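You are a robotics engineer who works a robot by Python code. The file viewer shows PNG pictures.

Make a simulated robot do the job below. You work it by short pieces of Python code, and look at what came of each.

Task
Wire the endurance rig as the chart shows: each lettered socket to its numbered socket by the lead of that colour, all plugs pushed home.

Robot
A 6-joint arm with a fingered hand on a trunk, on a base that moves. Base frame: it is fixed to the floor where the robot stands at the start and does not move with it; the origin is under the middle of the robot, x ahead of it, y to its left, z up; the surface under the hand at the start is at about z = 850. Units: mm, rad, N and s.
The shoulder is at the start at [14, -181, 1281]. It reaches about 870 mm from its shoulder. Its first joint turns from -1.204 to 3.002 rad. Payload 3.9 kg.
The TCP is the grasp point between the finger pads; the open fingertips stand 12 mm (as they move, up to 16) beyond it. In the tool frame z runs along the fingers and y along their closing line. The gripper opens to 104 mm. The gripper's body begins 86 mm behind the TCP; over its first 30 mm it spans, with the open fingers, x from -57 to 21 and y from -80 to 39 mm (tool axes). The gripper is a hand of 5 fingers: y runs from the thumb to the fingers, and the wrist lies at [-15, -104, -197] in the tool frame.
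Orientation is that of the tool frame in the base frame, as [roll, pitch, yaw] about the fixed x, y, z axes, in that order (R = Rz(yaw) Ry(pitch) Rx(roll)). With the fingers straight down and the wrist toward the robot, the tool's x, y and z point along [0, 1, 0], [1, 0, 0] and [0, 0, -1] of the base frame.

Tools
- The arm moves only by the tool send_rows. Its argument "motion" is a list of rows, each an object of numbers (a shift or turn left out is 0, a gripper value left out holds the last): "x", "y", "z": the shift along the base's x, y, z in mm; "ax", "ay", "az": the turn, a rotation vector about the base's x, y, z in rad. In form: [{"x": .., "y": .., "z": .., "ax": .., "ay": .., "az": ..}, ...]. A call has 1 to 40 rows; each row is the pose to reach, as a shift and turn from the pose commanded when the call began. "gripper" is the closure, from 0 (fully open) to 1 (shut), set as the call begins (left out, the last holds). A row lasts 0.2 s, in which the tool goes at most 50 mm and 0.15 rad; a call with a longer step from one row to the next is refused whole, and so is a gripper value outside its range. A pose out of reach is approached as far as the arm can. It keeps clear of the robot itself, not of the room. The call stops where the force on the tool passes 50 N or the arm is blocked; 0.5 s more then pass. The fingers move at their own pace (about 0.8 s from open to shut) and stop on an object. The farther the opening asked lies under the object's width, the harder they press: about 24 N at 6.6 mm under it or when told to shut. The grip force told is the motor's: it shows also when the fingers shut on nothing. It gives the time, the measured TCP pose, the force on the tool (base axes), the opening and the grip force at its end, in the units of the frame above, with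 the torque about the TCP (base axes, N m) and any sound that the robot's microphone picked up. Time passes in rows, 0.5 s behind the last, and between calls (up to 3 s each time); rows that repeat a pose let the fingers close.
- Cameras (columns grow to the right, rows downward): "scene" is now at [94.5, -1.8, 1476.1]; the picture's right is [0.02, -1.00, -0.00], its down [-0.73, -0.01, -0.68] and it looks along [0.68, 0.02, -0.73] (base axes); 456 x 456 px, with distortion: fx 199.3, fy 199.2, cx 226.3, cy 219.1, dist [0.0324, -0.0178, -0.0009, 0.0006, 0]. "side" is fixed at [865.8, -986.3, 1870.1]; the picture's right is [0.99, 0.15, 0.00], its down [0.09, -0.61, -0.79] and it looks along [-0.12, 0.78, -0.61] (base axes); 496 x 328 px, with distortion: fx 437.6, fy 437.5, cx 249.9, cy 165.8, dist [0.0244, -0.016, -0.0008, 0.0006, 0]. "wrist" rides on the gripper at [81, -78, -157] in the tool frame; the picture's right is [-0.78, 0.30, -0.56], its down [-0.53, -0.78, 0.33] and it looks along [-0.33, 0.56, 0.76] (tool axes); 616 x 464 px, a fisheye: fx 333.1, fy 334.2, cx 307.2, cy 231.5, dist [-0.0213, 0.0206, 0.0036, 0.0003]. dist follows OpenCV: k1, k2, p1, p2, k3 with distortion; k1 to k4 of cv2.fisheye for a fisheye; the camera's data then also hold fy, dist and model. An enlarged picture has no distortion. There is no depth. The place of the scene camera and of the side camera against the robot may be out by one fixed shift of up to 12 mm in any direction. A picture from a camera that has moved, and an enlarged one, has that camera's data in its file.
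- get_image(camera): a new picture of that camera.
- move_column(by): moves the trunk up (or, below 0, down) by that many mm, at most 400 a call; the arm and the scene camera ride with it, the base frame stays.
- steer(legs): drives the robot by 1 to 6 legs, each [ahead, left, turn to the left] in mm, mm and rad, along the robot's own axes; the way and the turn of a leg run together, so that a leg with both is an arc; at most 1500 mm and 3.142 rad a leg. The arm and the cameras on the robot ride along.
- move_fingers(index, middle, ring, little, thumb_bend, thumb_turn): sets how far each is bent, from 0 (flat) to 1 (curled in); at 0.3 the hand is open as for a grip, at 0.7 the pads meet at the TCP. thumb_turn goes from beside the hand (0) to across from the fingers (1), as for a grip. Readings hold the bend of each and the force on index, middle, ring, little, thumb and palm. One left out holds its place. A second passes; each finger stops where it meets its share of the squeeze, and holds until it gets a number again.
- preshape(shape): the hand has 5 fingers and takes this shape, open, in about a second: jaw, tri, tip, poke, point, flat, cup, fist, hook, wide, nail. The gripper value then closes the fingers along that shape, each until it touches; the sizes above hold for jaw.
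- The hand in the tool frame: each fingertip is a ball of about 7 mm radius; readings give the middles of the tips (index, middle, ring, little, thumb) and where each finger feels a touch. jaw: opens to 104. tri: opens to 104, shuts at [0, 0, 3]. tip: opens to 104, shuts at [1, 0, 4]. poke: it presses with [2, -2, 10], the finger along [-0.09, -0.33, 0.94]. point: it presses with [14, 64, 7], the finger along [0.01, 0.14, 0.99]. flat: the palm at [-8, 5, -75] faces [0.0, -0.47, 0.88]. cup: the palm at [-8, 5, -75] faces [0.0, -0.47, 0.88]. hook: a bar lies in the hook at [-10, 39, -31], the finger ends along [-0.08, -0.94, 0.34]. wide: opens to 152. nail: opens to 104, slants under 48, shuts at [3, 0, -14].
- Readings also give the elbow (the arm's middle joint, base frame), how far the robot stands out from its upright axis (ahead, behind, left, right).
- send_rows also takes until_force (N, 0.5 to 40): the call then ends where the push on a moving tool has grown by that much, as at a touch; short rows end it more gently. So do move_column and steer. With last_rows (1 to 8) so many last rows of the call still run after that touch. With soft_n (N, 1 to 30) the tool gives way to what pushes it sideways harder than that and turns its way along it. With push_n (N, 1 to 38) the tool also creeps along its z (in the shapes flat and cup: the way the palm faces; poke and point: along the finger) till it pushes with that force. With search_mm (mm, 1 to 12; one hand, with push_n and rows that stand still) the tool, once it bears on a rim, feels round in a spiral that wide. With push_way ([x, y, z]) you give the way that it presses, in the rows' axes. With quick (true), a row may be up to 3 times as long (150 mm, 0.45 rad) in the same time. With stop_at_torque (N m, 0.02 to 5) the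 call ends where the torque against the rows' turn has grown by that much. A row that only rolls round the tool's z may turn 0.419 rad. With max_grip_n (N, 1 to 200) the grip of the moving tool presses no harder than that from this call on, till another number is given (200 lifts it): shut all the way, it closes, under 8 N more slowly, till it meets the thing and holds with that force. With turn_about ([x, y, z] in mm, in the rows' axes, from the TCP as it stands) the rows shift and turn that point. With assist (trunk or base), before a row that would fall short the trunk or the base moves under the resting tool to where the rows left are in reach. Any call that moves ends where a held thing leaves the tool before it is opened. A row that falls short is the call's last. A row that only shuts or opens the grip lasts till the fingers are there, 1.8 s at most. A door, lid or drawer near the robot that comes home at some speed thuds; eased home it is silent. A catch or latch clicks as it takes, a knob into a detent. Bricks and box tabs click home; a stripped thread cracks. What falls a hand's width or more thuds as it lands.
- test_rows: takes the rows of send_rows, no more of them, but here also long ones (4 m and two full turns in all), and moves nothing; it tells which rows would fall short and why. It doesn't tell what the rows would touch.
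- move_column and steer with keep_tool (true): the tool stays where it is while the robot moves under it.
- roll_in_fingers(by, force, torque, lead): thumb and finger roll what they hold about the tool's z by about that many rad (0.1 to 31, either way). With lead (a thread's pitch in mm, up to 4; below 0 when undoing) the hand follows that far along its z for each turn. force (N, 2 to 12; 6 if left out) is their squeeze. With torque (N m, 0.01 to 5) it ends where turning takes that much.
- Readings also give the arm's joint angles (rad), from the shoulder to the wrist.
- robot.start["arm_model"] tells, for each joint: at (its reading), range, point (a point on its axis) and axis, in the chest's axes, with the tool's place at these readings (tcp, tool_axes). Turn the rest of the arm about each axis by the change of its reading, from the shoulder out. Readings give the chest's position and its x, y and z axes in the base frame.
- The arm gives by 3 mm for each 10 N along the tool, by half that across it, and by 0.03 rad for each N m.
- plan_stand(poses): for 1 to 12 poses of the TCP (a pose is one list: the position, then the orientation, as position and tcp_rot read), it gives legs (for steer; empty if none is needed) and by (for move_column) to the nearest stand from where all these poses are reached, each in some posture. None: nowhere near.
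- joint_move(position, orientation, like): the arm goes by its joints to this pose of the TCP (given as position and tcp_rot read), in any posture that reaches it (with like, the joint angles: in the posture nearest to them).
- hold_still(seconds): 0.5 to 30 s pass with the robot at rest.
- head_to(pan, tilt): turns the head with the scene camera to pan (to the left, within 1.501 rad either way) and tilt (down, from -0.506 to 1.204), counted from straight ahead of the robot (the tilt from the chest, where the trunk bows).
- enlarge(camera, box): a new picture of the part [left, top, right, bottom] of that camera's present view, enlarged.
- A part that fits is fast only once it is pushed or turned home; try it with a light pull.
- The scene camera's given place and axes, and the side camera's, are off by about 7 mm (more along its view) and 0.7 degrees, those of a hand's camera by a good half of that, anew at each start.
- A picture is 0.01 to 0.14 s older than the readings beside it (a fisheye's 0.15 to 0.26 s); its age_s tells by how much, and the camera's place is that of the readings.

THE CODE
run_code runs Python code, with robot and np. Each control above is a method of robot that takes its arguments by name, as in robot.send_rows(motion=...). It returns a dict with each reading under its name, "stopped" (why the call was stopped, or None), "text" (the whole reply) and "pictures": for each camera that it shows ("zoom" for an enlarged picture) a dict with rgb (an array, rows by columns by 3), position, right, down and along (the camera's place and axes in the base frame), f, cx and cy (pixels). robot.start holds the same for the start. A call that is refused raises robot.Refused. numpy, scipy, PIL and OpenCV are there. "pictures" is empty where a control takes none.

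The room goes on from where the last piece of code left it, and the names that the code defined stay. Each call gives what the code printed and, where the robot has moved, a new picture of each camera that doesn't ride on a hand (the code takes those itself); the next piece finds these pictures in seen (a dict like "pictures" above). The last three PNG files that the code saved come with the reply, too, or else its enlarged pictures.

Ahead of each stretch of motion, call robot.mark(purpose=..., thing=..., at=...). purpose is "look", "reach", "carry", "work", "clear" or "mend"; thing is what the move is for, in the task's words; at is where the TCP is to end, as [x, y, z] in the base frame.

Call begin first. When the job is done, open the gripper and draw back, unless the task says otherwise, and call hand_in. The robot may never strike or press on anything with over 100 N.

Request:
begin()

```text
The code runs in /workdir/runs/start0.
clock: 0.0
position: [593.8, -315.3, 1234.0]
tcp_rot: [-3.139, -0.002, 1.571]
wrist_force: [-0.2, 0.4, -0.1]
torque: [0.01, 0.0, 0.01]
grip_width: 103.6
grasp_force: 0.1
shape: jaw
bend: [0.3, 0.3, 0.3, 0.3, 0.3, 0.97]
finger forces: [0.1, 0.0, 0.0, 0.1, 0.0, 0.1]
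fingertips: [[6.1, 58.1, 3.3], [-10.9, 59.5, 4.3], [-28.2, 58.8, 0.3], [-42.7, 57.4, -18.9], [-0.1, -58.5, 1.8]]
joint angles: [1.176, 0.222, 0.0, 1.499, 0.213, -2.016, -0.019]
elbow: [322.0, -254.6, 1175.9]
trunk travel left (down, up): [-384.0, 73.0]
robot x, y, heading: [-3.3, 4.8, -0.0]
stands out: [670.0, 284.0, 284.0, 378.0]
chest position: [-23.6, -3.4, 1280.4]
chest axes: [[0.9998, 0.0, -0.0174], [0.0, 1.0, 0.0026], [0.0174, -0.0026, 0.9998]]
head pan, tilt: [0.021, 0.803]
at 0 s; pictures: scene, side
```

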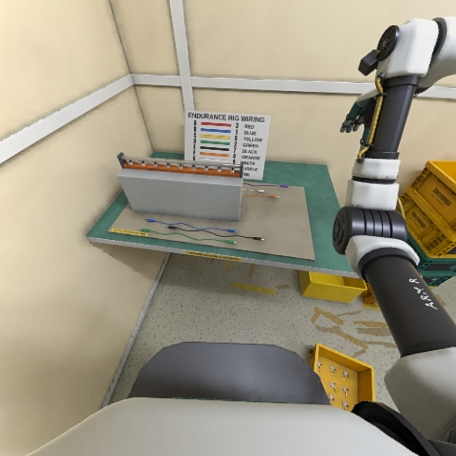

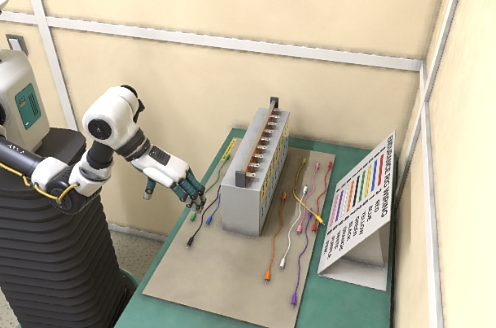

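```python
from PIL import Image
import cv2
def save(p,name,scale=1):
    im=Image.fromarray(np.asarray(p['rgb']).astype(np.uint8))
    if scale!=1: im=im.resize((int(im.width*scale),int(im.height*scale)),Image.LANCZOS)
    im.save(name)
print(robot.start.keys())
print(robot.start['arm_model'])
r=robot.enlarge(camera='scene',box=[170,100,280,200]); save(r['pictures']['zoom'],'a.png'); print(r['text'])
r=robot.enlarge(camera='scene',box=[100,130,310,260]); save(r['pictures']['zoom'],'b.png')
r=robot.enlarge(camera='side',box=[170,80,350,320]); save(r['pictures']['zoom'],'c.png')
print({k:v for k,v in r['pictures']['zoom'].items() if k!='rgb'}, r['pictures']['zoom']['rgb'].shape)
```

```text
dict_keys(['stopped', 'text', 'clock', 'position', 'tcp_rot', 'wrist_force', 'torque', 'grip_width', 'grasp_force', 'shape', 'bend', 'finger forces', 'fingertips', 'joint angles', 'elbow', 'trunk travel left (down, up)', 'robot x, y, heading', 'stands out', 'chest position', 'chest axes', 'head pan, tilt', 'pictures', 'arm_model'])
{'at': [1.17688, 0.22201, 0.0, 1.49889, 0.21241, -2.01533, -0.01902], 'range': [[-1.15192, 2.96706], [-0.40143, 2.56563], [0.0, 0.0], [0.03491, 2.51327], [-2.86234, 2.86234], [-2.00713, 2.00713], [-3.00197, 3.00197]], 'point': [[37.6, -108.3, 1.3], [37.6, -178.0, 1.5], [127.1, -199.9, -35.4], [347.3, -251.1, -94.0], [416.6, -259.0, -20.3], [507.5, -323.5, 163.7], [541.4, -323.7, 120.4]], 'axis': [[0.0, -1.0, 0.0026], [-0.3821, -0.0024, -0.9241], [0.0, 0.0, 0.0], [-0.2035, -0.9752, 0.0866], [0.4458, -0.0135, 0.895], [-0.0151, -0.9999, -0.0075], [0.6163, -0.0034, -0.7875]], 'slides': [False, False, False, False, False, False, False], 'tcp': [615.6, -309.3, -31.7], 'tool_axes': [[0.0002, 1.0, -0.0041], [0.9998, -0.0001, 0.0183], [0.0183, -0.0041, -0.9998]]}
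4.16 times; it has an f, cx and cy of its own
{'position': array([ 865.8, -986.3, 1870.1]), 'right': array([0.9885, 0.151 , 0.    ]), 'down': array([ 0.0927, -0.6074, -0.789 ]), 'along': array([-0.1191,  0.7799, -0.6144]), 'f': 592.3, 'cx': 234.3, 'cy': 115.9, 'age_s': 0.02} (324, 496, 3)
at 0 s; pictures: a.png, b.png, c.png
```

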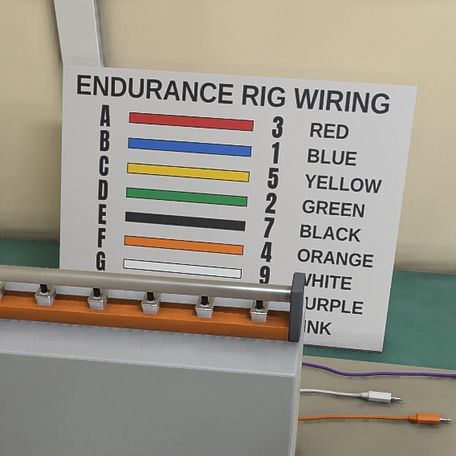

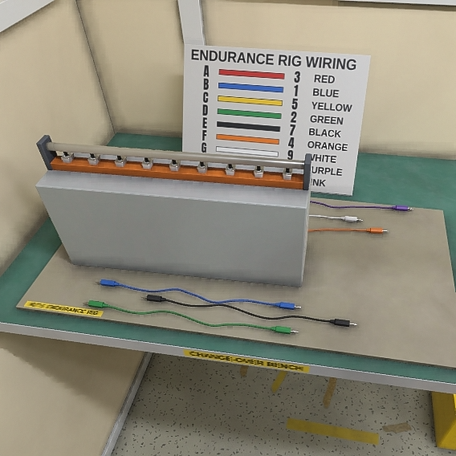

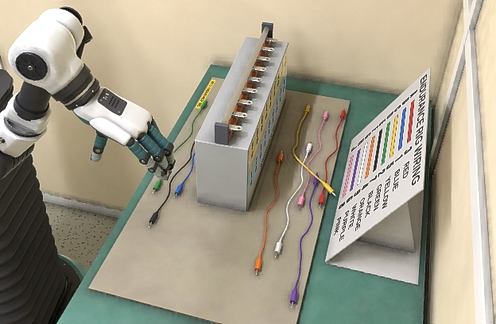

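```python
r=robot.enlarge(camera='side',box=[215,90,305,240]); save(r['pictures']['zoom'],'a.png',2)
r=robot.enlarge(camera='side',box=[310,125,400,285]); save(r['pictures']['zoom'],'b.png',2)
r=robot.enlarge(camera='side',box=[250,150,345,310]); save(r['pictures']['zoom'],'c.png',2)
```

```text
at 0 s; pictures: a.png, b.png, c.png
```

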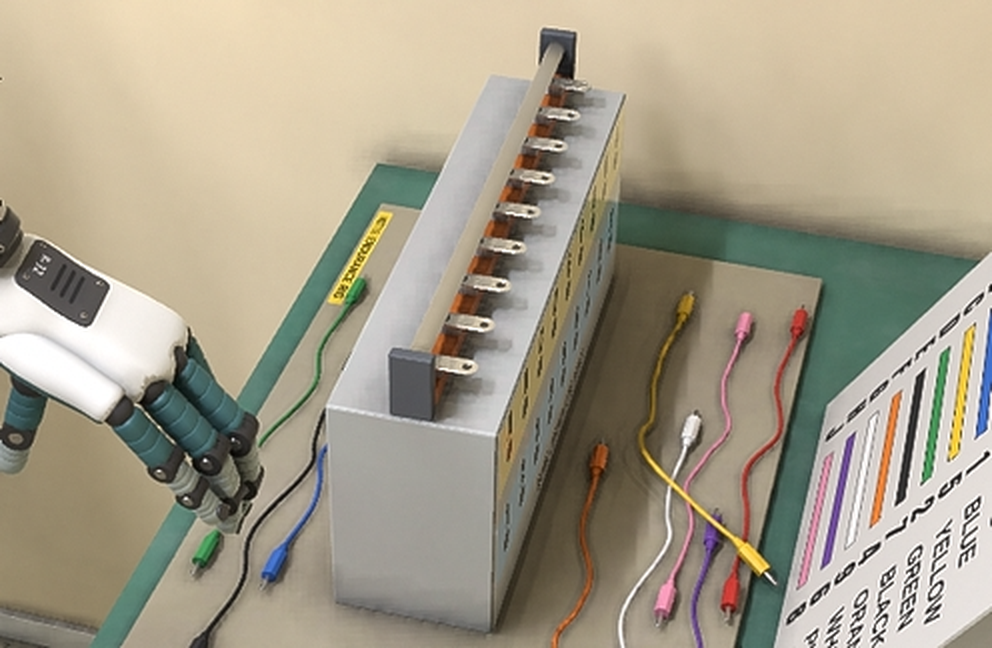

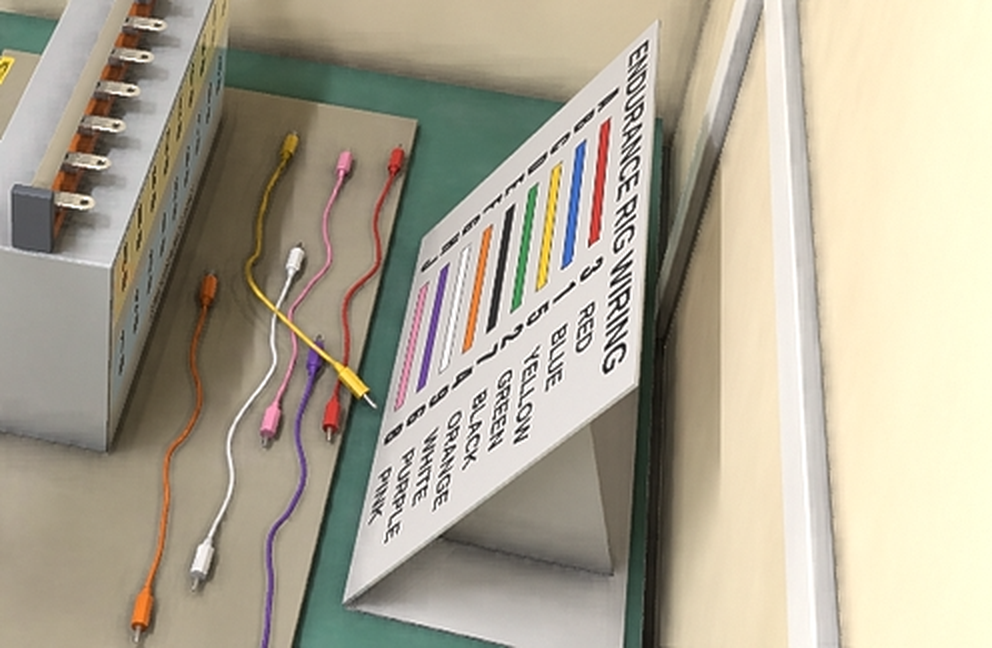

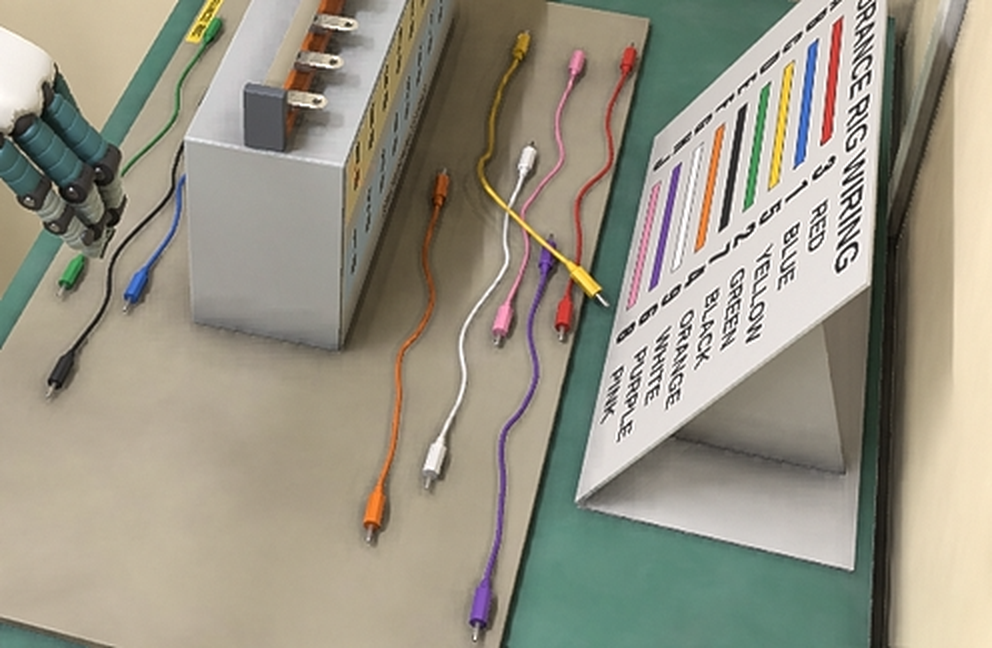

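```python
w=robot.get_image(camera='wrist'); pw=w['pictures']['wrist']; save(pw,'a.png',1.5)
print({k:v for k,v in pw.items() if k!='rgb'})
s=robot.get_image(camera='scene')['pictures']['scene']; print({k:v for k,v in s.items() if k!='rgb'})
sd=robot.get_image(camera='side')['pictures']['side']; print({k:v for k,v in sd.items() if k!='rgb'})
save(s,'b.png',2); save(sd,'c.png',2)
S0=s; D0=sd
```

```text
{'position': array([ 517.3, -235.6, 1391.9]), 'right': array([ 0.2962, -0.7764,  0.5563]), 'down': array([-0.7771, -0.5345, -0.3323]), 'along': array([ 0.5553, -0.3339, -0.7617]), 'f': 333.1, 'cx': 307.2, 'cy': 231.5, 'fy': 334.2, 'dist': array([-0.0213,  0.0206,  0.0036,  0.0003]), 'model': 'fisheye', 'age_s': 0.191}
{'position': array([  94.5,   -1.8, 1476.1]), 'right': array([ 0.0213, -0.9998, -0.003 ]), 'down': array([-0.7306, -0.0135, -0.6827]), 'along': array([ 0.6825,  0.0167, -0.7307]), 'f': 199.3, 'cx': 226.3, 'cy': 219.1, 'fy': 199.2, 'dist': array([ 0.0324, -0.0178, -0.0009,  0.0006,  0.    ]), 'model': 'radial', 'age_s': 0.04}
{'position': array([ 865.8, -986.3, 1870.1]), 'right': array([0.9885, 0.151 , 0.    ]), 'down': array([ 0.0927, -0.6074, -0.789 ]), 'along': array([-0.1191,  0.7799, -0.6144]), 'f': 437.6, 'cx': 249.9, 'cy': 165.8, 'fy': 437.5, 'dist': array([ 0.0244, -0.016 , -0.0008,  0.0006,  0.    ]), 'model': 'radial', 'age_s': 0.02}
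at 0 s; pictures: a.png, b.png, c.png
```

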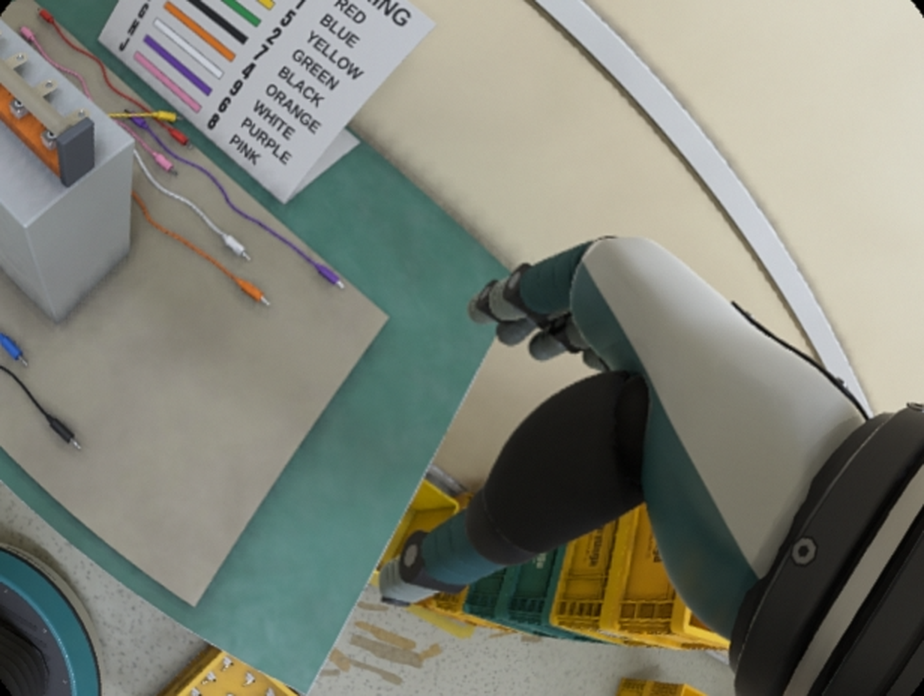

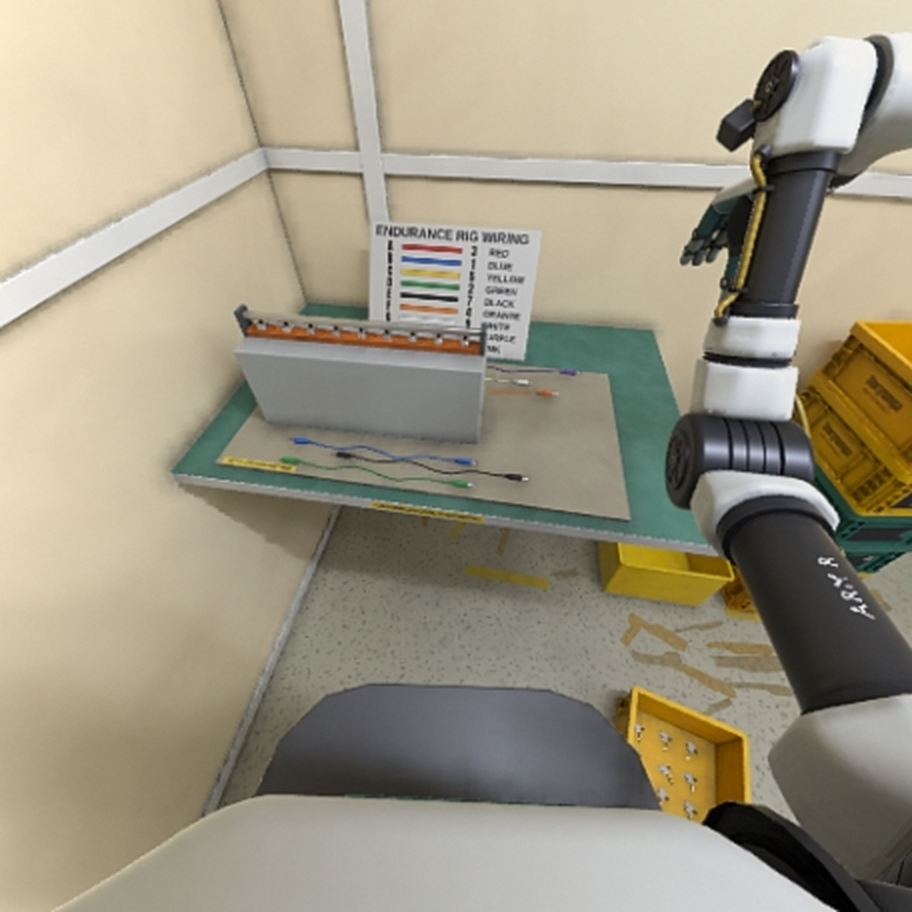

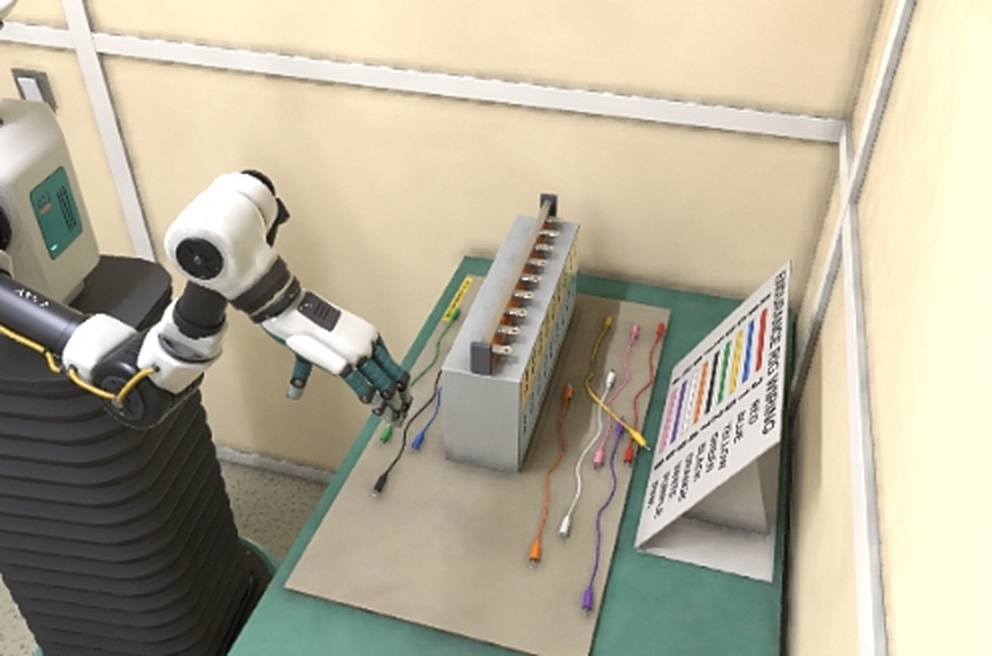

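```python
from scipy.spatial.transform import Rotation as Rot
from scipy.optimize import least_squares
np.set_printoptions(precision=1,suppress=True,linewidth=160)
def camR(p):
    R=np.array([p['right'],p['down'],p['along']],float)
    U,_,Vt=np.linalg.svd(R); return U@Vt
def Kmat(p): return np.array([[p['f'],0,p['cx']],[0,p.get('fy',p['f']),p['cy']],[0,0,1.]])
def ray(p,uv):
    uv=np.array(uv,float).reshape(-1,1,2)
    m=p.get('model')
    if m=='fisheye':
        x=(uv[:,0,0]-p['cx'])/p['f']; y=(uv[:,0,1]-p['cy'])/p['fy']
        td=np.hypot(x,y); k=p['dist']; t=td.copy()
        for _ in range(20):
            t=td/(1+k[0]*t**2+k[1]*t**4+k[2]*t**6+k[3]*t**8)
        s=np.sin(t)/np.maximum(td,1e-9)
        d=np.stack([x*s,y*s,np.cos(t)],1)
    else:
        n=cv2.undistortPoints(uv,Kmat(p),np.array(p['dist'],float) if 'dist' in p else None)[:,0]
        d=np.c_[n,np.ones(len(n))]
    d=d@camR(p); d/=np.linalg.norm(d,axis=1,keepdims=True)
    return d[0] if len(d)==1 else d
def proj(p,X):
    X=np.atleast_2d(np.array(X,float)); c=(X-p['position'])@camR(p).T
    m=p.get('model')
    if m=='fisheye':
        r=np.hypot(c[:,0],c[:,1]); t=np.arctan2(r,c[:,2]); k=p['dist']
        td=t*(1+k[0]*t**2+k[1]*t**4+k[2]*t**6+k[3]*t**8)
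        o=np.c_[p['cx']+p['f']*td*c[:,0]/np.maximum(r,1e-9),p['cy']+p['fy']*td*c[:,1]/np.maximum(r,1e-9)]
    else:
        o=cv2.projectPoints(c,np.zeros(3),np.zeros(3),Kmat(p),np.array(p['dist'],float) if 'dist' in p else None)[0][:,0]
    return o[0] if len(o)==1 else o
def onz(p,uv,z):
    d=ray(p,uv); return p['position']+d*(z-p['position'][2])/d[2]
def tri(*obs):
    A=np.zeros((3,3));b=np.zeros(3)
    for p,uv in obs:
        d=ray(p,uv);M=np.eye(3)-np.outer(d,d);A+=M;b+=M@p['position']
    X=np.linalg.solve(A,b)
    return X,[round(float(np.linalg.norm(np.cross(X-p['position'],ray(p,uv)))),1) for p,uv in obs]
W0=pw
h=lambda u,v:((u+.5)/2-.5,(v+.5)/2-.5)
g=lambda u,v:((u+.5)/1.5-.5,(v+.5)/1.5-.5)
pts={'mat near right':[(S0,h(630,519)),(D0,h(286,588)),(W0,g(194,605))],
'mat far right':[(S0,h(609,374)),(W0,g(388,318))],
'rig near right bottom':[(S0,h(479,442)),(D0,h(447,460)),(W0,g(58,320))],
'rig near right top':[(S0,h(485,369)),(D0,h(443,369)),(W0,g(25,226))],
'rig far right top':[(D0,h(520,383)),(W0,g(134,139))],
'rig far right bottom':[(D0,h(518,471)),(W0,g(130,251))],
'rig near left top':[(S0,h(235,351)),(D0,h(517,215))],
'black R':[(S0,h(515,477)),(D0,h(380,484)),(W0,g(62,431))],
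'orange R':[(S0,h(546,393)),(D0,h(535,552)),(W0,g(252,290))],
'purple R':[(S0,h(568,372)),(D0,h(588,600)),(W0,g(329,276))],
'chart top right':[(S0,h(542,231)),(D0,h(779,443)),(W0,g(434,24))],
'chart top left':[(S0,h(370,223)),(D0,h(789,261))],
'chart bot right':[(S0,h(526,359)),(D0,h(635,548)),(W0,g(283,202))],
'table near left':[(S0,h(172,472)),(D0,h(466,256))],
}
for k,o in pts.items(): print(k,*tri(*o))
for k,uv in {'rig far left top':(579,223)}.items(): print(k,onz(D0,h(*uv),1040))
for k,uv in {'tab far right':(653,330),'tab far left':(305,304),'tab near':(700,549),'mat near left':(218,462)}.items(): print(k,onz(S0,h(*uv),850))
```

```text
mat near right [ 468.8 -302.8  863.7] [8.9, 8.1, 7.4]
mat far right [ 856.8 -350.1  890. ] [0.3, 0.3]
rig near right bottom [638.7 -40.7 873.9] [7.4, 10.7, 9.7]
rig near right top [ 636.5  -41.9 1059.7] [6.4, 8.8, 8.7]
rig far right top [ 752.8  -41.9 1042.4] [4.9, 4.9]
rig far right bottom [751.6 -43.5 857.3] [2.5, 2.5]
rig near left top [ 686.3  397.7 1058.9] [3.5, 3.5]
black R [ 549.4 -108.5  874.8] [8.0, 9.0, 6.8]
orange R [ 797.9 -198.4  871.3] [6.7, 7.6, 6.2]
purple R [ 877.8 -264.9  868.9] [8.4, 7.2, 4.7]
chart top right [1085.9 -182.7 1116.9] [6.4, 8.0, 8.3]
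chart top left [1138.8  221.7 1117.3] [3.6, 3.6]
chart bot right [ 935.7 -164.2  865.3] [8.1, 8.0, 9.9]
table near left [561.  545.5 865.6] [5.9, 5.9]
rig far left top [ 798.5  411.5 1040. ]
tab far right [1111.9 -545.8  850. ]
tab far left [1244.9  486.3  850. ]
tab near [ 431.6 -409.7  850. ]
mat near left [605.5 487.7 850. ]
at 0 s; pictures: none, as the robot has not moved
```

```python
import time
Z={}
def zoom(cam,box,name=None,fn=None,scale=1):
    p=robot.enlarge(camera=cam,box=[int(round(b)) for b in box])['pictures']['zoom']
    if name: Z[name]=p
    if fn: save(p,fn,scale)
    return p
p=zoom('side',[70,75,220,225],'hand_side','a.png',2)
p=zoom('wrist',[130,140,250,230],'plug_w','b.png',1.5); print({k:v for k,v in p.items() if k!='rgb'},p['rgb'].shape)
p=zoom('scene',[335,5,456,150],'hand_scene','c.png',2)
```

```text
{'position': array([ 517.3, -235.6, 1391.9]), 'right': array([ 0.3, -0.8,  0.6]), 'down': array([-0.8, -0.5, -0.3]), 'along': array([ 0.6, -0.3, -0.8]), 'f': 1411.2, 'cx': 860.4, 'cy': 532.3, 'age_s': 0.191} (616, 616, 3)
at 0 s; pictures: a.png, b.png, c.png
```

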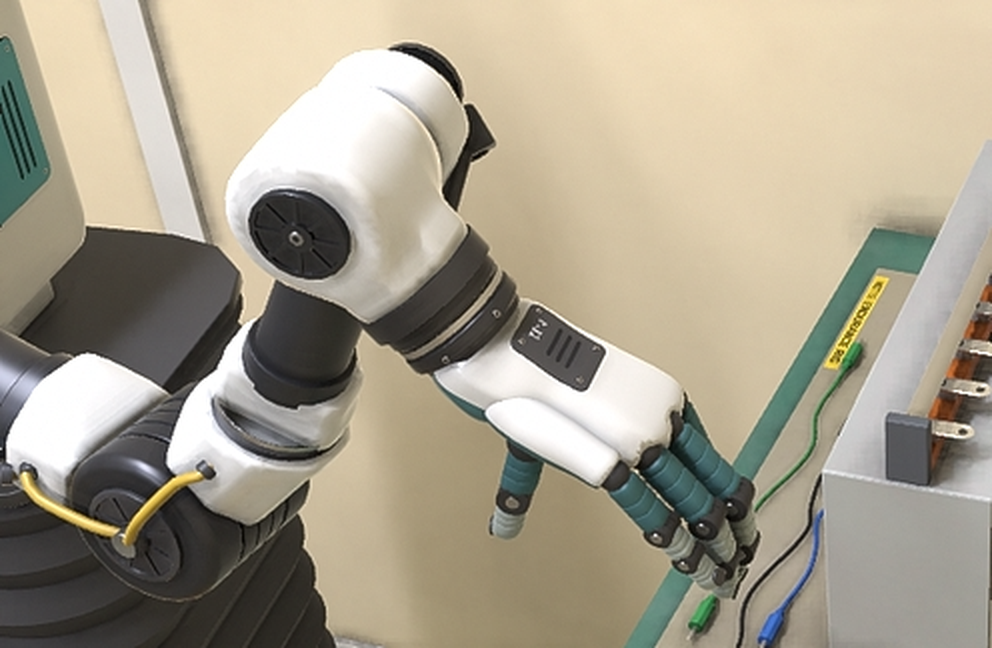

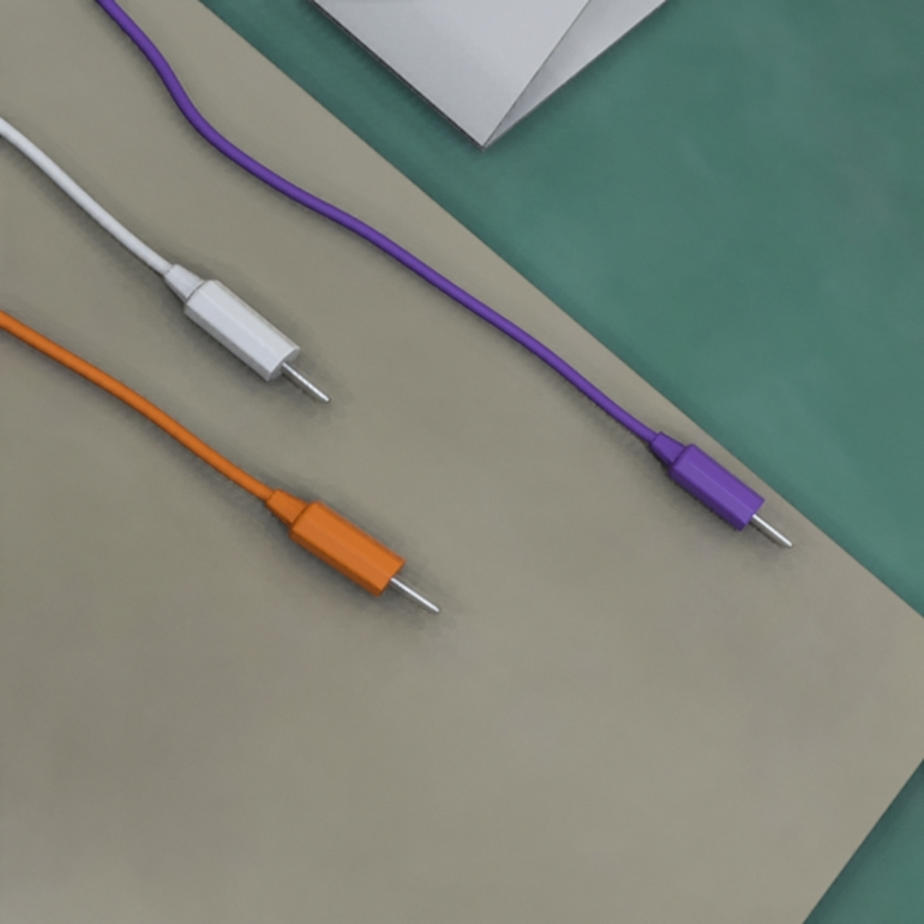

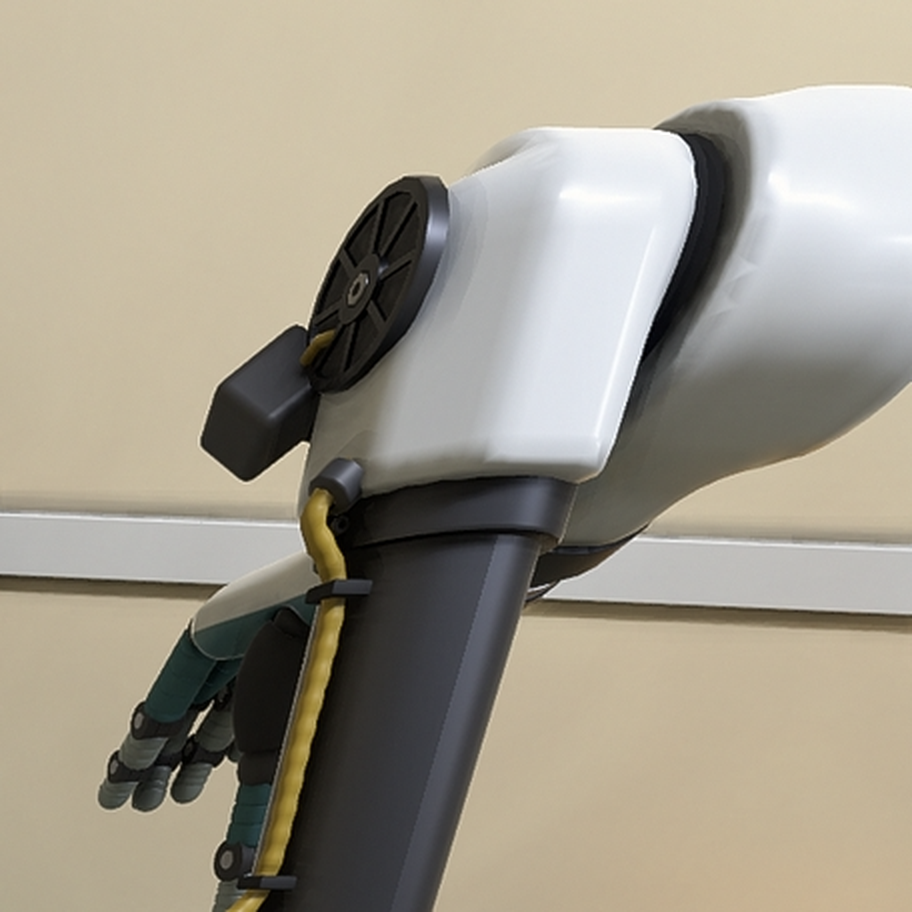

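```python
from PIL import ImageDraw
def crop(cam,base,uv,half,out=200):
    """zoom around pixel uv of base camera; returns pinhole cam dict of size out x out centred on ray"""
    H,Wd=base['rgb'].shape[:2]
    hb=max(half*1.3,20)
    box=[max(0,uv[0]-hb),max(0,uv[1]-hb),min(Wd,uv[0]+hb),min(H,uv[1]+hb)]
    p=zoom(cam,box)
    c=proj(p,base['position']+1000*ray(base,uv))
    s=(out/2)/(half*p['f']/base['f'])
    M=np.array([[s,0,out/2-s*c[0]],[0,s,out/2-s*c[1]]])
    q=dict(p); q['rgb']=cv2.warpAffine(np.asarray(p['rgb']).astype(np.uint8),M,(out,out),flags=cv2.INTER_CUBIC)
    q['f']=p['f']*s; q['cx']=s*p['cx']+M[0,2]; q['cy']=s*p['cy']+M[1,2]
    return q
def montage(qs,labels,fn,cols=5,cross=True):
    o=qs[0]['rgb'].shape[0]; rows=(len(qs)+cols-1)//cols
    im=Image.new('RGB',(cols*o,rows*o)); 
    for i,q in enumerate(qs): im.paste(Image.fromarray(q['rgb']),((i%cols)*o,(i//cols)*o))
    d=ImageDraw.Draw(im)
    for i,l in enumerate(labels):
        x,y=(i%cols)*o,(i//cols)*o
        d.rectangle([x,y,x+o-1,y+o-1],outline=(0,0,0)); d.text((x+3,y+2),str(l),fill=(255,0,0))
    im.save(fn)
cands={
'matNR':dict(S=h(630,519),D=h(286,588),W=g(194,605)),
'matFR':dict(S=h(609,374),W=g(388,318)),
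'rigNRB':dict(S=h(479,442),D=h(447,460),W=g(58,320)),
'rigNRT':dict(S=h(485,369),D=h(443,369),W=g(25,226)),
'rigFRT':dict(D=h(520,383),W=g(134,139)),
'rigFRB':dict(D=h(518,471),W=g(130,251)),
'rigNLT':dict(S=h(235,351),D=h(517,215)),
'blackTip':dict(S=h(527,478),D=h(374,495),W=g(79,447)),
'orangeTip':dict(S=h(558,394),D=h(533,566),W=g(267,303)),
'purpleTip':dict(S=h(579,373),D=h(586,614),W=g(343,287)),
'chartTR':dict(S=h(542,231),D=h(779,443),W=g(434,24)),
'chartTL':dict(S=h(370,223),D=h(789,261)),
'chartBR':dict(S=h(526,359),D=h(635,548),W=g(283,202)),
'tabNL':dict(S=h(172,472),D=h(466,256)),
'rigFLT':dict(D=h(579,223)),
'greenLTip':dict(S=h(279,459),D=h(458,307)),
}
CR={}
for key,cam,base,half,fn in (('S','scene',S0,10,'a.png'),('D','side',D0,10,'b.png'),('W','wrist',W0,12,'c.png')):
    names=[n for n in cands if key in cands[n]]
    qs=[crop(cam,base,cands[n][key],half) for n in names]
    for i,(n,q) in enumerate(zip(names,qs)): CR[key,n]=(q,i)
    montage(qs,names,fn)
```

```text
at 0 s; pictures: a.png, b.png, c.png
```

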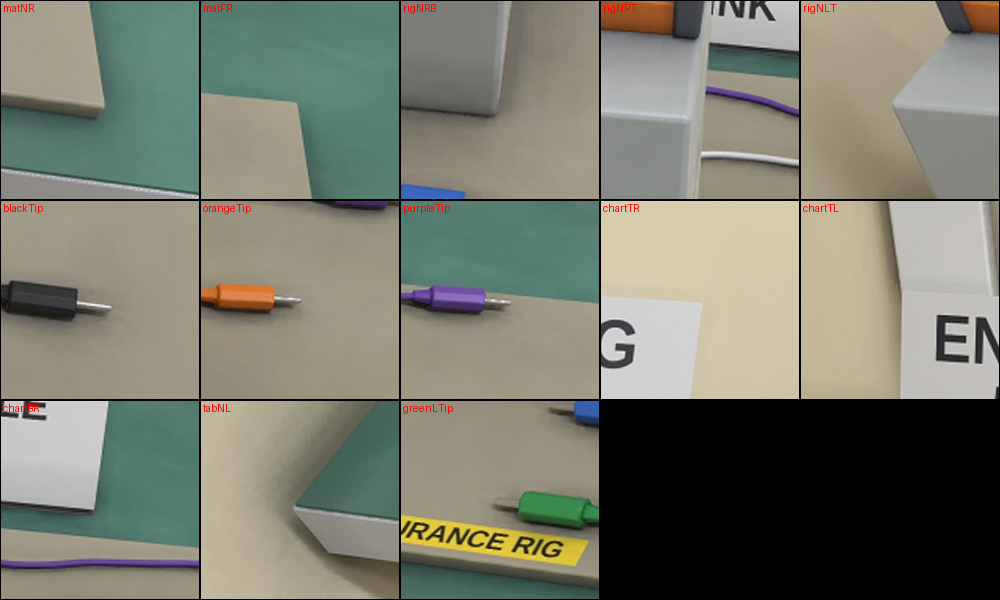

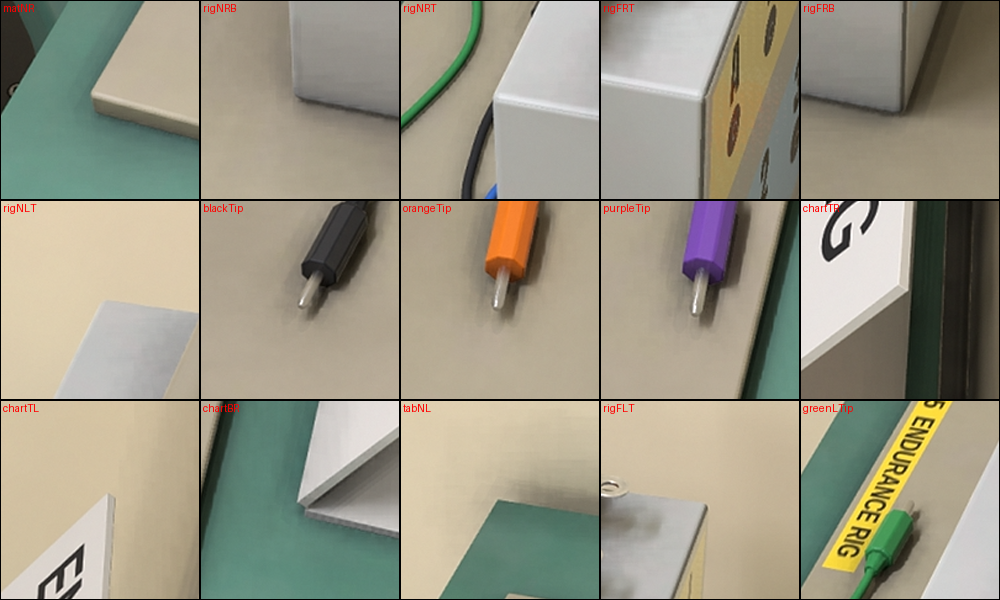

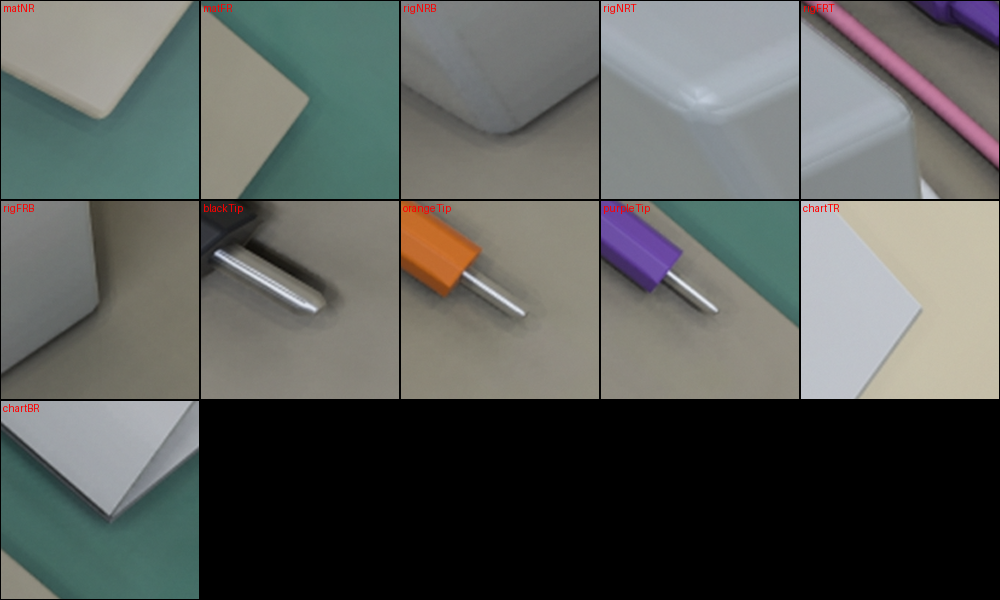

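```python
def pose(r):
    return np.array(r['position'],float), Rot.from_euler('xyz',r['tcp_rot']).as_matrix()
P0,R0=pose(robot.start)
tips=P0+np.array(robot.start['fingertips'])@R0.T
print(tips)
print('scene',proj(Z['hand_scene'],tips)*2); print('side',proj(Z['hand_side'],tips)*2); print('wrist',proj(W0,tips)*1.5)
obs={('S','matNR'):(104,106),('S','matFR'):(297,103),('S','rigNRB'):(497,114),('S','rigNRT'):(690,113),('S','rigNLT'):(893,103),
('S','blackTip'):(111,308),('S','orangeTip'):(302,300),('S','purpleTip'):(511,303),('S','chartTR'):(702,303),('S','chartTL'):(902,291),
('S','chartBR'):(94,509),('S','tabNL'):(295,506),('S','greenLTip'):(496,503),
('D','matNR'):(91,94),('D','rigNRB'):(295,98),('D','rigNRT'):(495,97),('D','rigFRT'):(707,95),('D','rigFRB'):(904,112),
('D','rigNLT'):(105,300),('D','blackTip'):(301,307),('D','orangeTip'):(497,309),('D','purpleTip'):(695,316),('D','chartTR'):(901,288),
('D','chartTL'):(109,493),('D','chartBR'):(299,501),('D','tabNL'):(498,499),('D','greenLTip'):(913,502),
('W','matNR'):(102,113),('W','matFR'):(309,99),('W','rigNRB'):(503,135),('W','rigNRT'):(697,103),('W','rigFRT'):(909,104),('W','rigFRB'):(100,305),
('W','blackTip'):(323,308),('W','orangeTip'):(526,315),('W','purpleTip'):(718,311),('W','chartTR'):(920,308),('W','chartBR'):(109,515)}
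OB=[]
for (k,n),uv in obs.items():
    q,i=CR[k,n]; OB.append((k,n,ray(q,(uv[0]-200*(i%5),uv[1]-200*(i//5))),q['position']))
qs=[crop('wrist',W0,proj(W0,tips[i]),30,300) for i in (0,4)]+[crop('side',D0,proj(D0,tips[i]),12,300) for i in (2,4)]+[crop('scene',S0,proj(S0,tips[i]),14,300) for i in (1,4)]
montage(qs,['w idx','w th','d ring','d th','s mid','s th'],'a.png',3)
FQ=qs
for q in qs: print(proj(q,tips).round(0).tolist())
```

```text
[[ 651.9 -309.2 1230.6]
 [ 653.3 -326.2 1229.5]
 [ 652.6 -343.5 1233.5]
 [ 651.3 -358.  1252.7]
 [ 535.3 -315.4 1232.4]]
scene [[115.1 812.7]
 [149.4 813.8]
 [191.1 806.2]
 [244.2 765.8]
 [240.7 936.4]]
side [[730.1 539.4]
 [724.7 564.3]
 [714.1 582.3]
 [700.6 573.6]
 [501.4 521.4]]
wrist [[477.1 321. ]
 [504.8 340. ]
 [537.1 358.3]
 [587.1 364.1]
 [398.8 584.1]]
[[150.0, 150.0], [243.0, 213.0], [352.0, 274.0], [527.0, 295.0], [-130.0, 1098.0]]
[[430.0, -798.0], [523.0, -734.0], [633.0, -673.0], [807.0, -653.0], [150.0, 150.0]]
[[196.0, 26.0], [181.0, 98.0], [150.0, 150.0], [111.0, 125.0], [-464.0, -26.0]]
[[811.0, 202.0], [795.0, 274.0], [764.0, 326.0], [725.0, 301.0], [150.0, 150.0]]
[[88.0, 148.0], [150.0, 150.0], [225.0, 136.0], [321.0, 63.0], [315.0, 372.0]]
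[[-77.0, -74.0], [-15.0, -72.0], [60.0, -86.0], [156.0, -159.0], [150.0, 150.0]]
at 0 s; pictures: a.png
```

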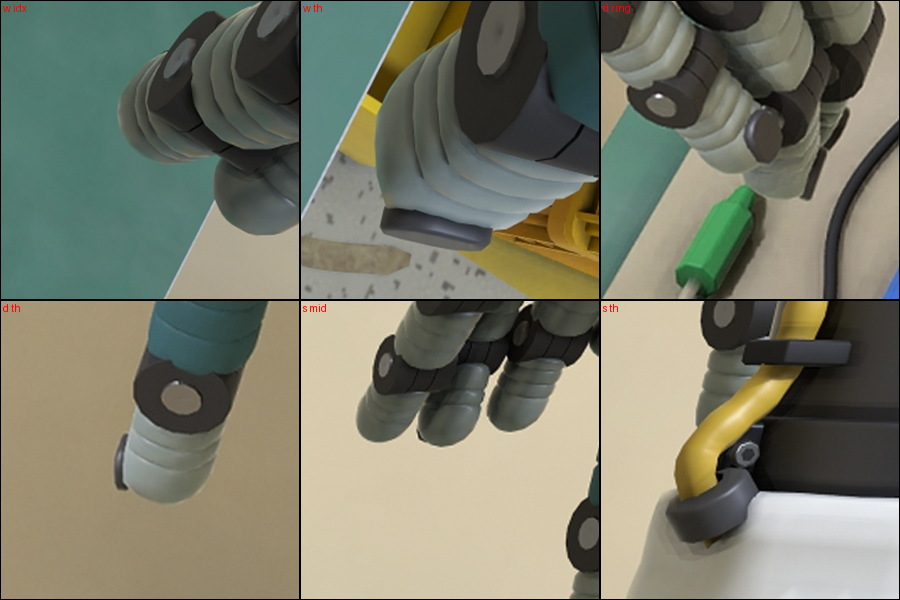

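```python
FO=[('S',0,ray(FQ[4],(85,114))),('S',1,ray(FQ[4],(147,118))),('S',2,ray(FQ[4],(216,103))),('D',4,ray(FQ[3],(167,162))),('D',2,ray(FQ[2],(177,165))),('W',0,ray(FQ[0],(163,118)))]
names=sorted(set(n for _,n,_,_ in OB))
pos={'S':S0['position'],'D':D0['position'],'W':W0['position']}
X0={}
for n in names:
    A=np.zeros((3,3));b=np.zeros(3)
    for k,m,d,c in OB:
        if m==n: M=np.eye(3)-np.outer(d,d);A+=M;b+=M@c
    X0[n]=np.linalg.solve(A,b)
ci={'S':0,'D':1,'W':2}
def res(v):
    C=v[:18].reshape(3,6); X=dict(zip(names,v[18:].reshape(-1,3))); o=[]
    for k,n,d,c in OB:
        d2=Rot.from_rotvec(C[ci[k],3:]).apply(d); o+=list(np.cross(X[n]-c-C[ci[k],:3],d2)/(1.2 if n.startswith('rig') else 0.5))
    for k,i,d in FO:
        d2=Rot.from_rotvec(C[ci[k],3:]).apply(d); o+=list(np.cross(tips[i]-pos[k]-C[ci[k],:3],d2)/1.5)
    for j,(sp,sr) in enumerate(((8,.008),(8,.008),(2.5,.005))): o+=list(C[j,:3]/sp)+list(C[j,3:]/sr)
    zm=X['matNR'][2]
    o+=[(X['matFR'][2]-zm)/.5,(X['rigNRB'][2]-zm)/1.5,(X['rigFRB'][2]-zm)/1.5,(X['blackTip'][2]-X['orangeTip'][2])/.7,(X['purpleTip'][2]-X['orangeTip'][2])/.7,(X['greenLTip'][2]-X['orangeTip'][2])/.7,(X['rigNLT'][2]-X['rigNRT'][2])/1,(X['rigFRT'][2]-X['rigNRT'][2])/1,(X['chartTL'][2]-X['chartTR'][2])/1]
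    return np.array(o)
sol=least_squares(res,np.r_[np.zeros(18),np.array([X0[n] for n in names]).ravel()],x_scale='jac')
C=sol.x[:18].reshape(3,6); X=dict(zip(names,sol.x[18:].reshape(-1,3)))
print(sol.cost); 
for j in range(3): print(C[j,:3],np.degrees(C[j,3:]).round(2).tolist())
for n in names: print(n,X[n])
```

```text
10.154994623034593
[-18.5   4.5   1.5] [-0.14, 0.26, 0.19]
[-6.4  1.7 -4.2] [0.27, -0.07, -0.03]
[-0.6 -2.2 -4.4] [-0.03, 0.19, -0.12]
blackTip [ 539.8 -130.9  865. ]
chartBR [ 930.3 -161.2  855.7]
chartTL [1137.4  233.  1114.2]
chartTR [1080.  -182.  1114.1]
greenLTip [578.1 363.7 864.9]
matFR [ 873.3 -360.5  858.9]
matNR [ 459.3 -301.7  859. ]
orangeTip [ 790.6 -224.4  865. ]
purpleTip [ 868.4 -291.8  864.9]
rigFRB [747.8 -47.2 859.4]
rigFRT [ 748.6  -47.2 1048.5]
rigNLT [ 680.4  418.2 1048.4]
rigNRB [630.5 -35.2 860.1]
rigNRT [ 631.4  -34.8 1048.7]
tabNL [549.9 569.5 850.6]
at 0 s; pictures: none, as the robot has not moved
```

```python
CAL={'scene':C[0].copy(),'side':C[1].copy(),'wrist':C[2].copy()}
# corrections kept in each camera's own axes
CALC={}
for cam,base in (('scene',S0),('side',D0),('wrist',W0)):
    Rc=camR(base); CALC[cam]=(Rc@CAL[cam][:3],Rc@CAL[cam][3:])
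def fix(p,cam):
    q=dict(p); Rc=camR(p); dp,dr=CALC[cam]
    q['position']=p['position']+Rc.T@dp
    R2=(Rot.from_rotvec(Rc.T@dr).as_matrix()@Rc.T).T
    q['right'],q['down'],q['along']=R2; q['cam']=cam; q['raw']={k:v for k,v in p.items() if k!='rgb'}
    return q
def pic(cam): return fix(robot.get_image(camera=cam)['pictures'][cam],cam)
def zm(cam,box): return fix(robot.enlarge(camera=cam,box=[int(round(b)) for b in box])['pictures']['zoom'],cam)
ya=np.radians(6.1); U=np.array([np.sin(ya),np.cos(ya),0]); N=np.array([np.cos(ya),-np.sin(ya),0]); EZ=np.array([0,0,1.])
O=np.array([749.,-47.5,0])
def rig(n,u,z): return O+n*N+u*U+z*EZ
def torig(X): X=np.array(X,float)-O; return np.stack([X@N,X@U,X[...,2]],-1)
def tiles(base,pts,step):
    """zoom pictures covering projected pts"""
    H,Wd=base['rgb'].shape[:2]
    uv=np.atleast_2d(proj(base,pts)); ok=(uv[:,0]>0)&(uv[:,0]<Wd)&(uv[:,1]>0)&(uv[:,1]<H)&((pts-base['position'])@base['along']>0)
    uv=uv[ok]; out=[]
    if len(uv)==0: return out
    lo=uv.min(0); cells=set(map(tuple,((uv-lo)//step).astype(int)))
    for c in cells:
        a=lo+np.array(c)*step
        out.append(zm(base['cam'],[max(0,a[0]-3),max(0,a[1]-3),min(Wd,a[0]+step+3),min(H,a[1]+step+3)]))
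    return out
def ortho(base,org,ex,ey,w,hh,s,step=None):
    """picture of plane: pixel (i,j) -> org+ex*i/s+ey*j/s"""
    ii,jj=np.meshgrid(np.arange(int(w*s))/s,np.arange(int(hh*s))/s)
    Pp=org+ii[...,None]*ex+jj[...,None]*ey; F=Pp.reshape(-1,3)
    ps=[base]+(tiles(base,Pp[::12,::12].reshape(-1,3),step) if step else [])
    out=np.zeros(Pp.shape,np.uint8)
    for p in ps:
        if 'dist' in p: uv=proj(p,F)
        else:
            c=(F-p['position'])@camR(p).T; uv=np.c_[p['cx']+p['f']*c[:,0]/c[:,2],p['cy']+p['f']*c[:,1]/c[:,2]]
        uv=uv.reshape(*ii.shape,2).astype(np.float32); Hh,Ww=p['rgb'].shape[:2]
        m=(uv[...,0]>1)&(uv[...,0]<Ww-2)&(uv[...,1]>1)&(uv[...,1]<Hh-2)&((Pp-p['position'])@p['along']>0)
        im=cv2.remap(np.asarray(p['rgb']).astype(np.uint8),uv[...,0],uv[...,1],cv2.INTER_LINEAR); out[m]=im[m]
    return out
def grid(img,x0,sx,y0,sy,s,step,fn=None,col=(255,255,0)):
    """label: coordinate X = x0+sx*i/s ; Y = y0+sy*j/s"""
    im=Image.fromarray(img); d=ImageDraw.Draw(im); Hh,Ww=img.shape[:2]
    xs=[v for v in range(-3000,3000,step) if 0<=(v-x0)*sx*s<Ww]; ys=[v for v in range(-3000,3000,step) if 0<=(v-y0)*sy*s<Hh]
    for v in xs: d.text(((v-x0)*sx*s+2,0),str(v),fill=col)
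    for v in ys: d.text((0,(v-y0)*sy*s+1),str(v),fill=col)
    for a in xs:
        for b in ys:
            i,j=(a-x0)*sx*s,(b-y0)*sy*s; d.line([i-2,j,i+2,j],fill=col); d.line([i,j-2,i,j+2],fill=col)
    if fn: im.save(fn)
    return im
D=pic('side'); S=pic('scene')
grid(ortho(D,rig(0,-20,1070),U,-EZ,500,220,2,50),-20,1,1070,-1,2,50,'a.png')
def topview(base,n0,n1,u0,u1,s,step,fn=None,z=865,gs=50):
    # up = +n , left = +u
    return grid(ortho(base,rig(n1,u1,z),-U,-N,u1-u0,n1-n0,s,step),u1,-1,n1,-1,s,gs,fn)
topview(D,-20,220,-300,520,1.5,50,'b.png')
topview(S,-300,-80,-150,560,1.5,70,'c.png')
```

```text
at 0 s; pictures: a.png, b.png, c.png
```

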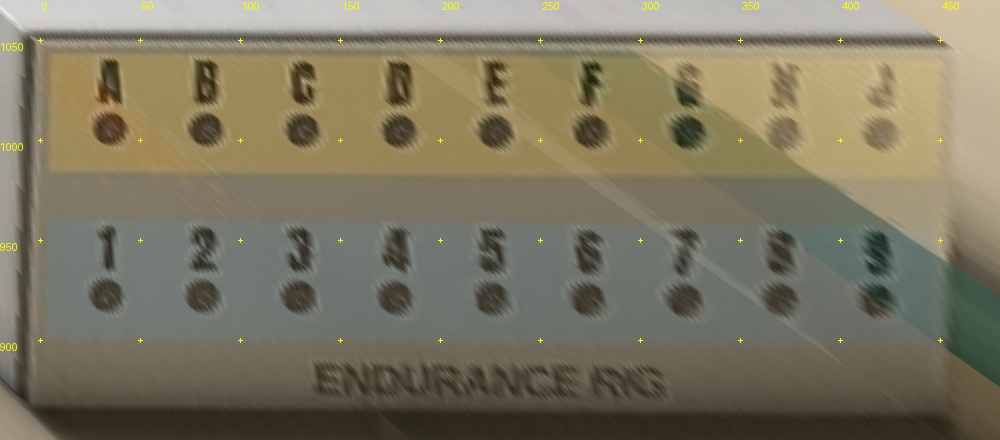

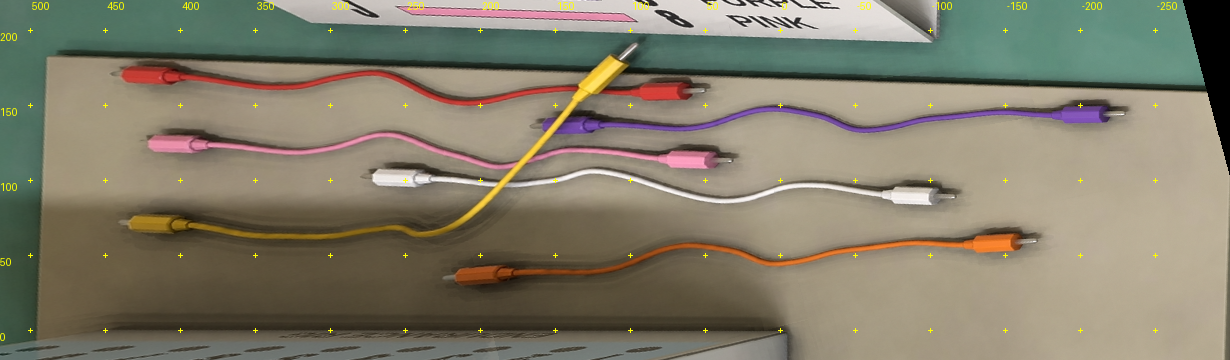

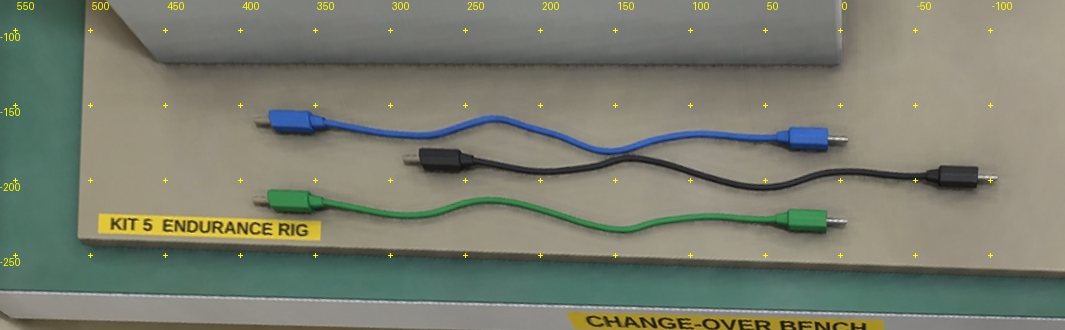

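```python
W=pic('wrist')
p1=zm('wrist',[55,45,145,125]); save(p1,'a.png',1.3)
p2=zm('side',[285,175,340,235]); save(p2,'b.png',1.8)
grid(ortho(W,rig(110,-60,865),-U,-N,130,70,7,60),-60,-1,110,-1,7,10,'c.png')
```

```text
at 0 s; pictures: a.png, b.png, c.png
```

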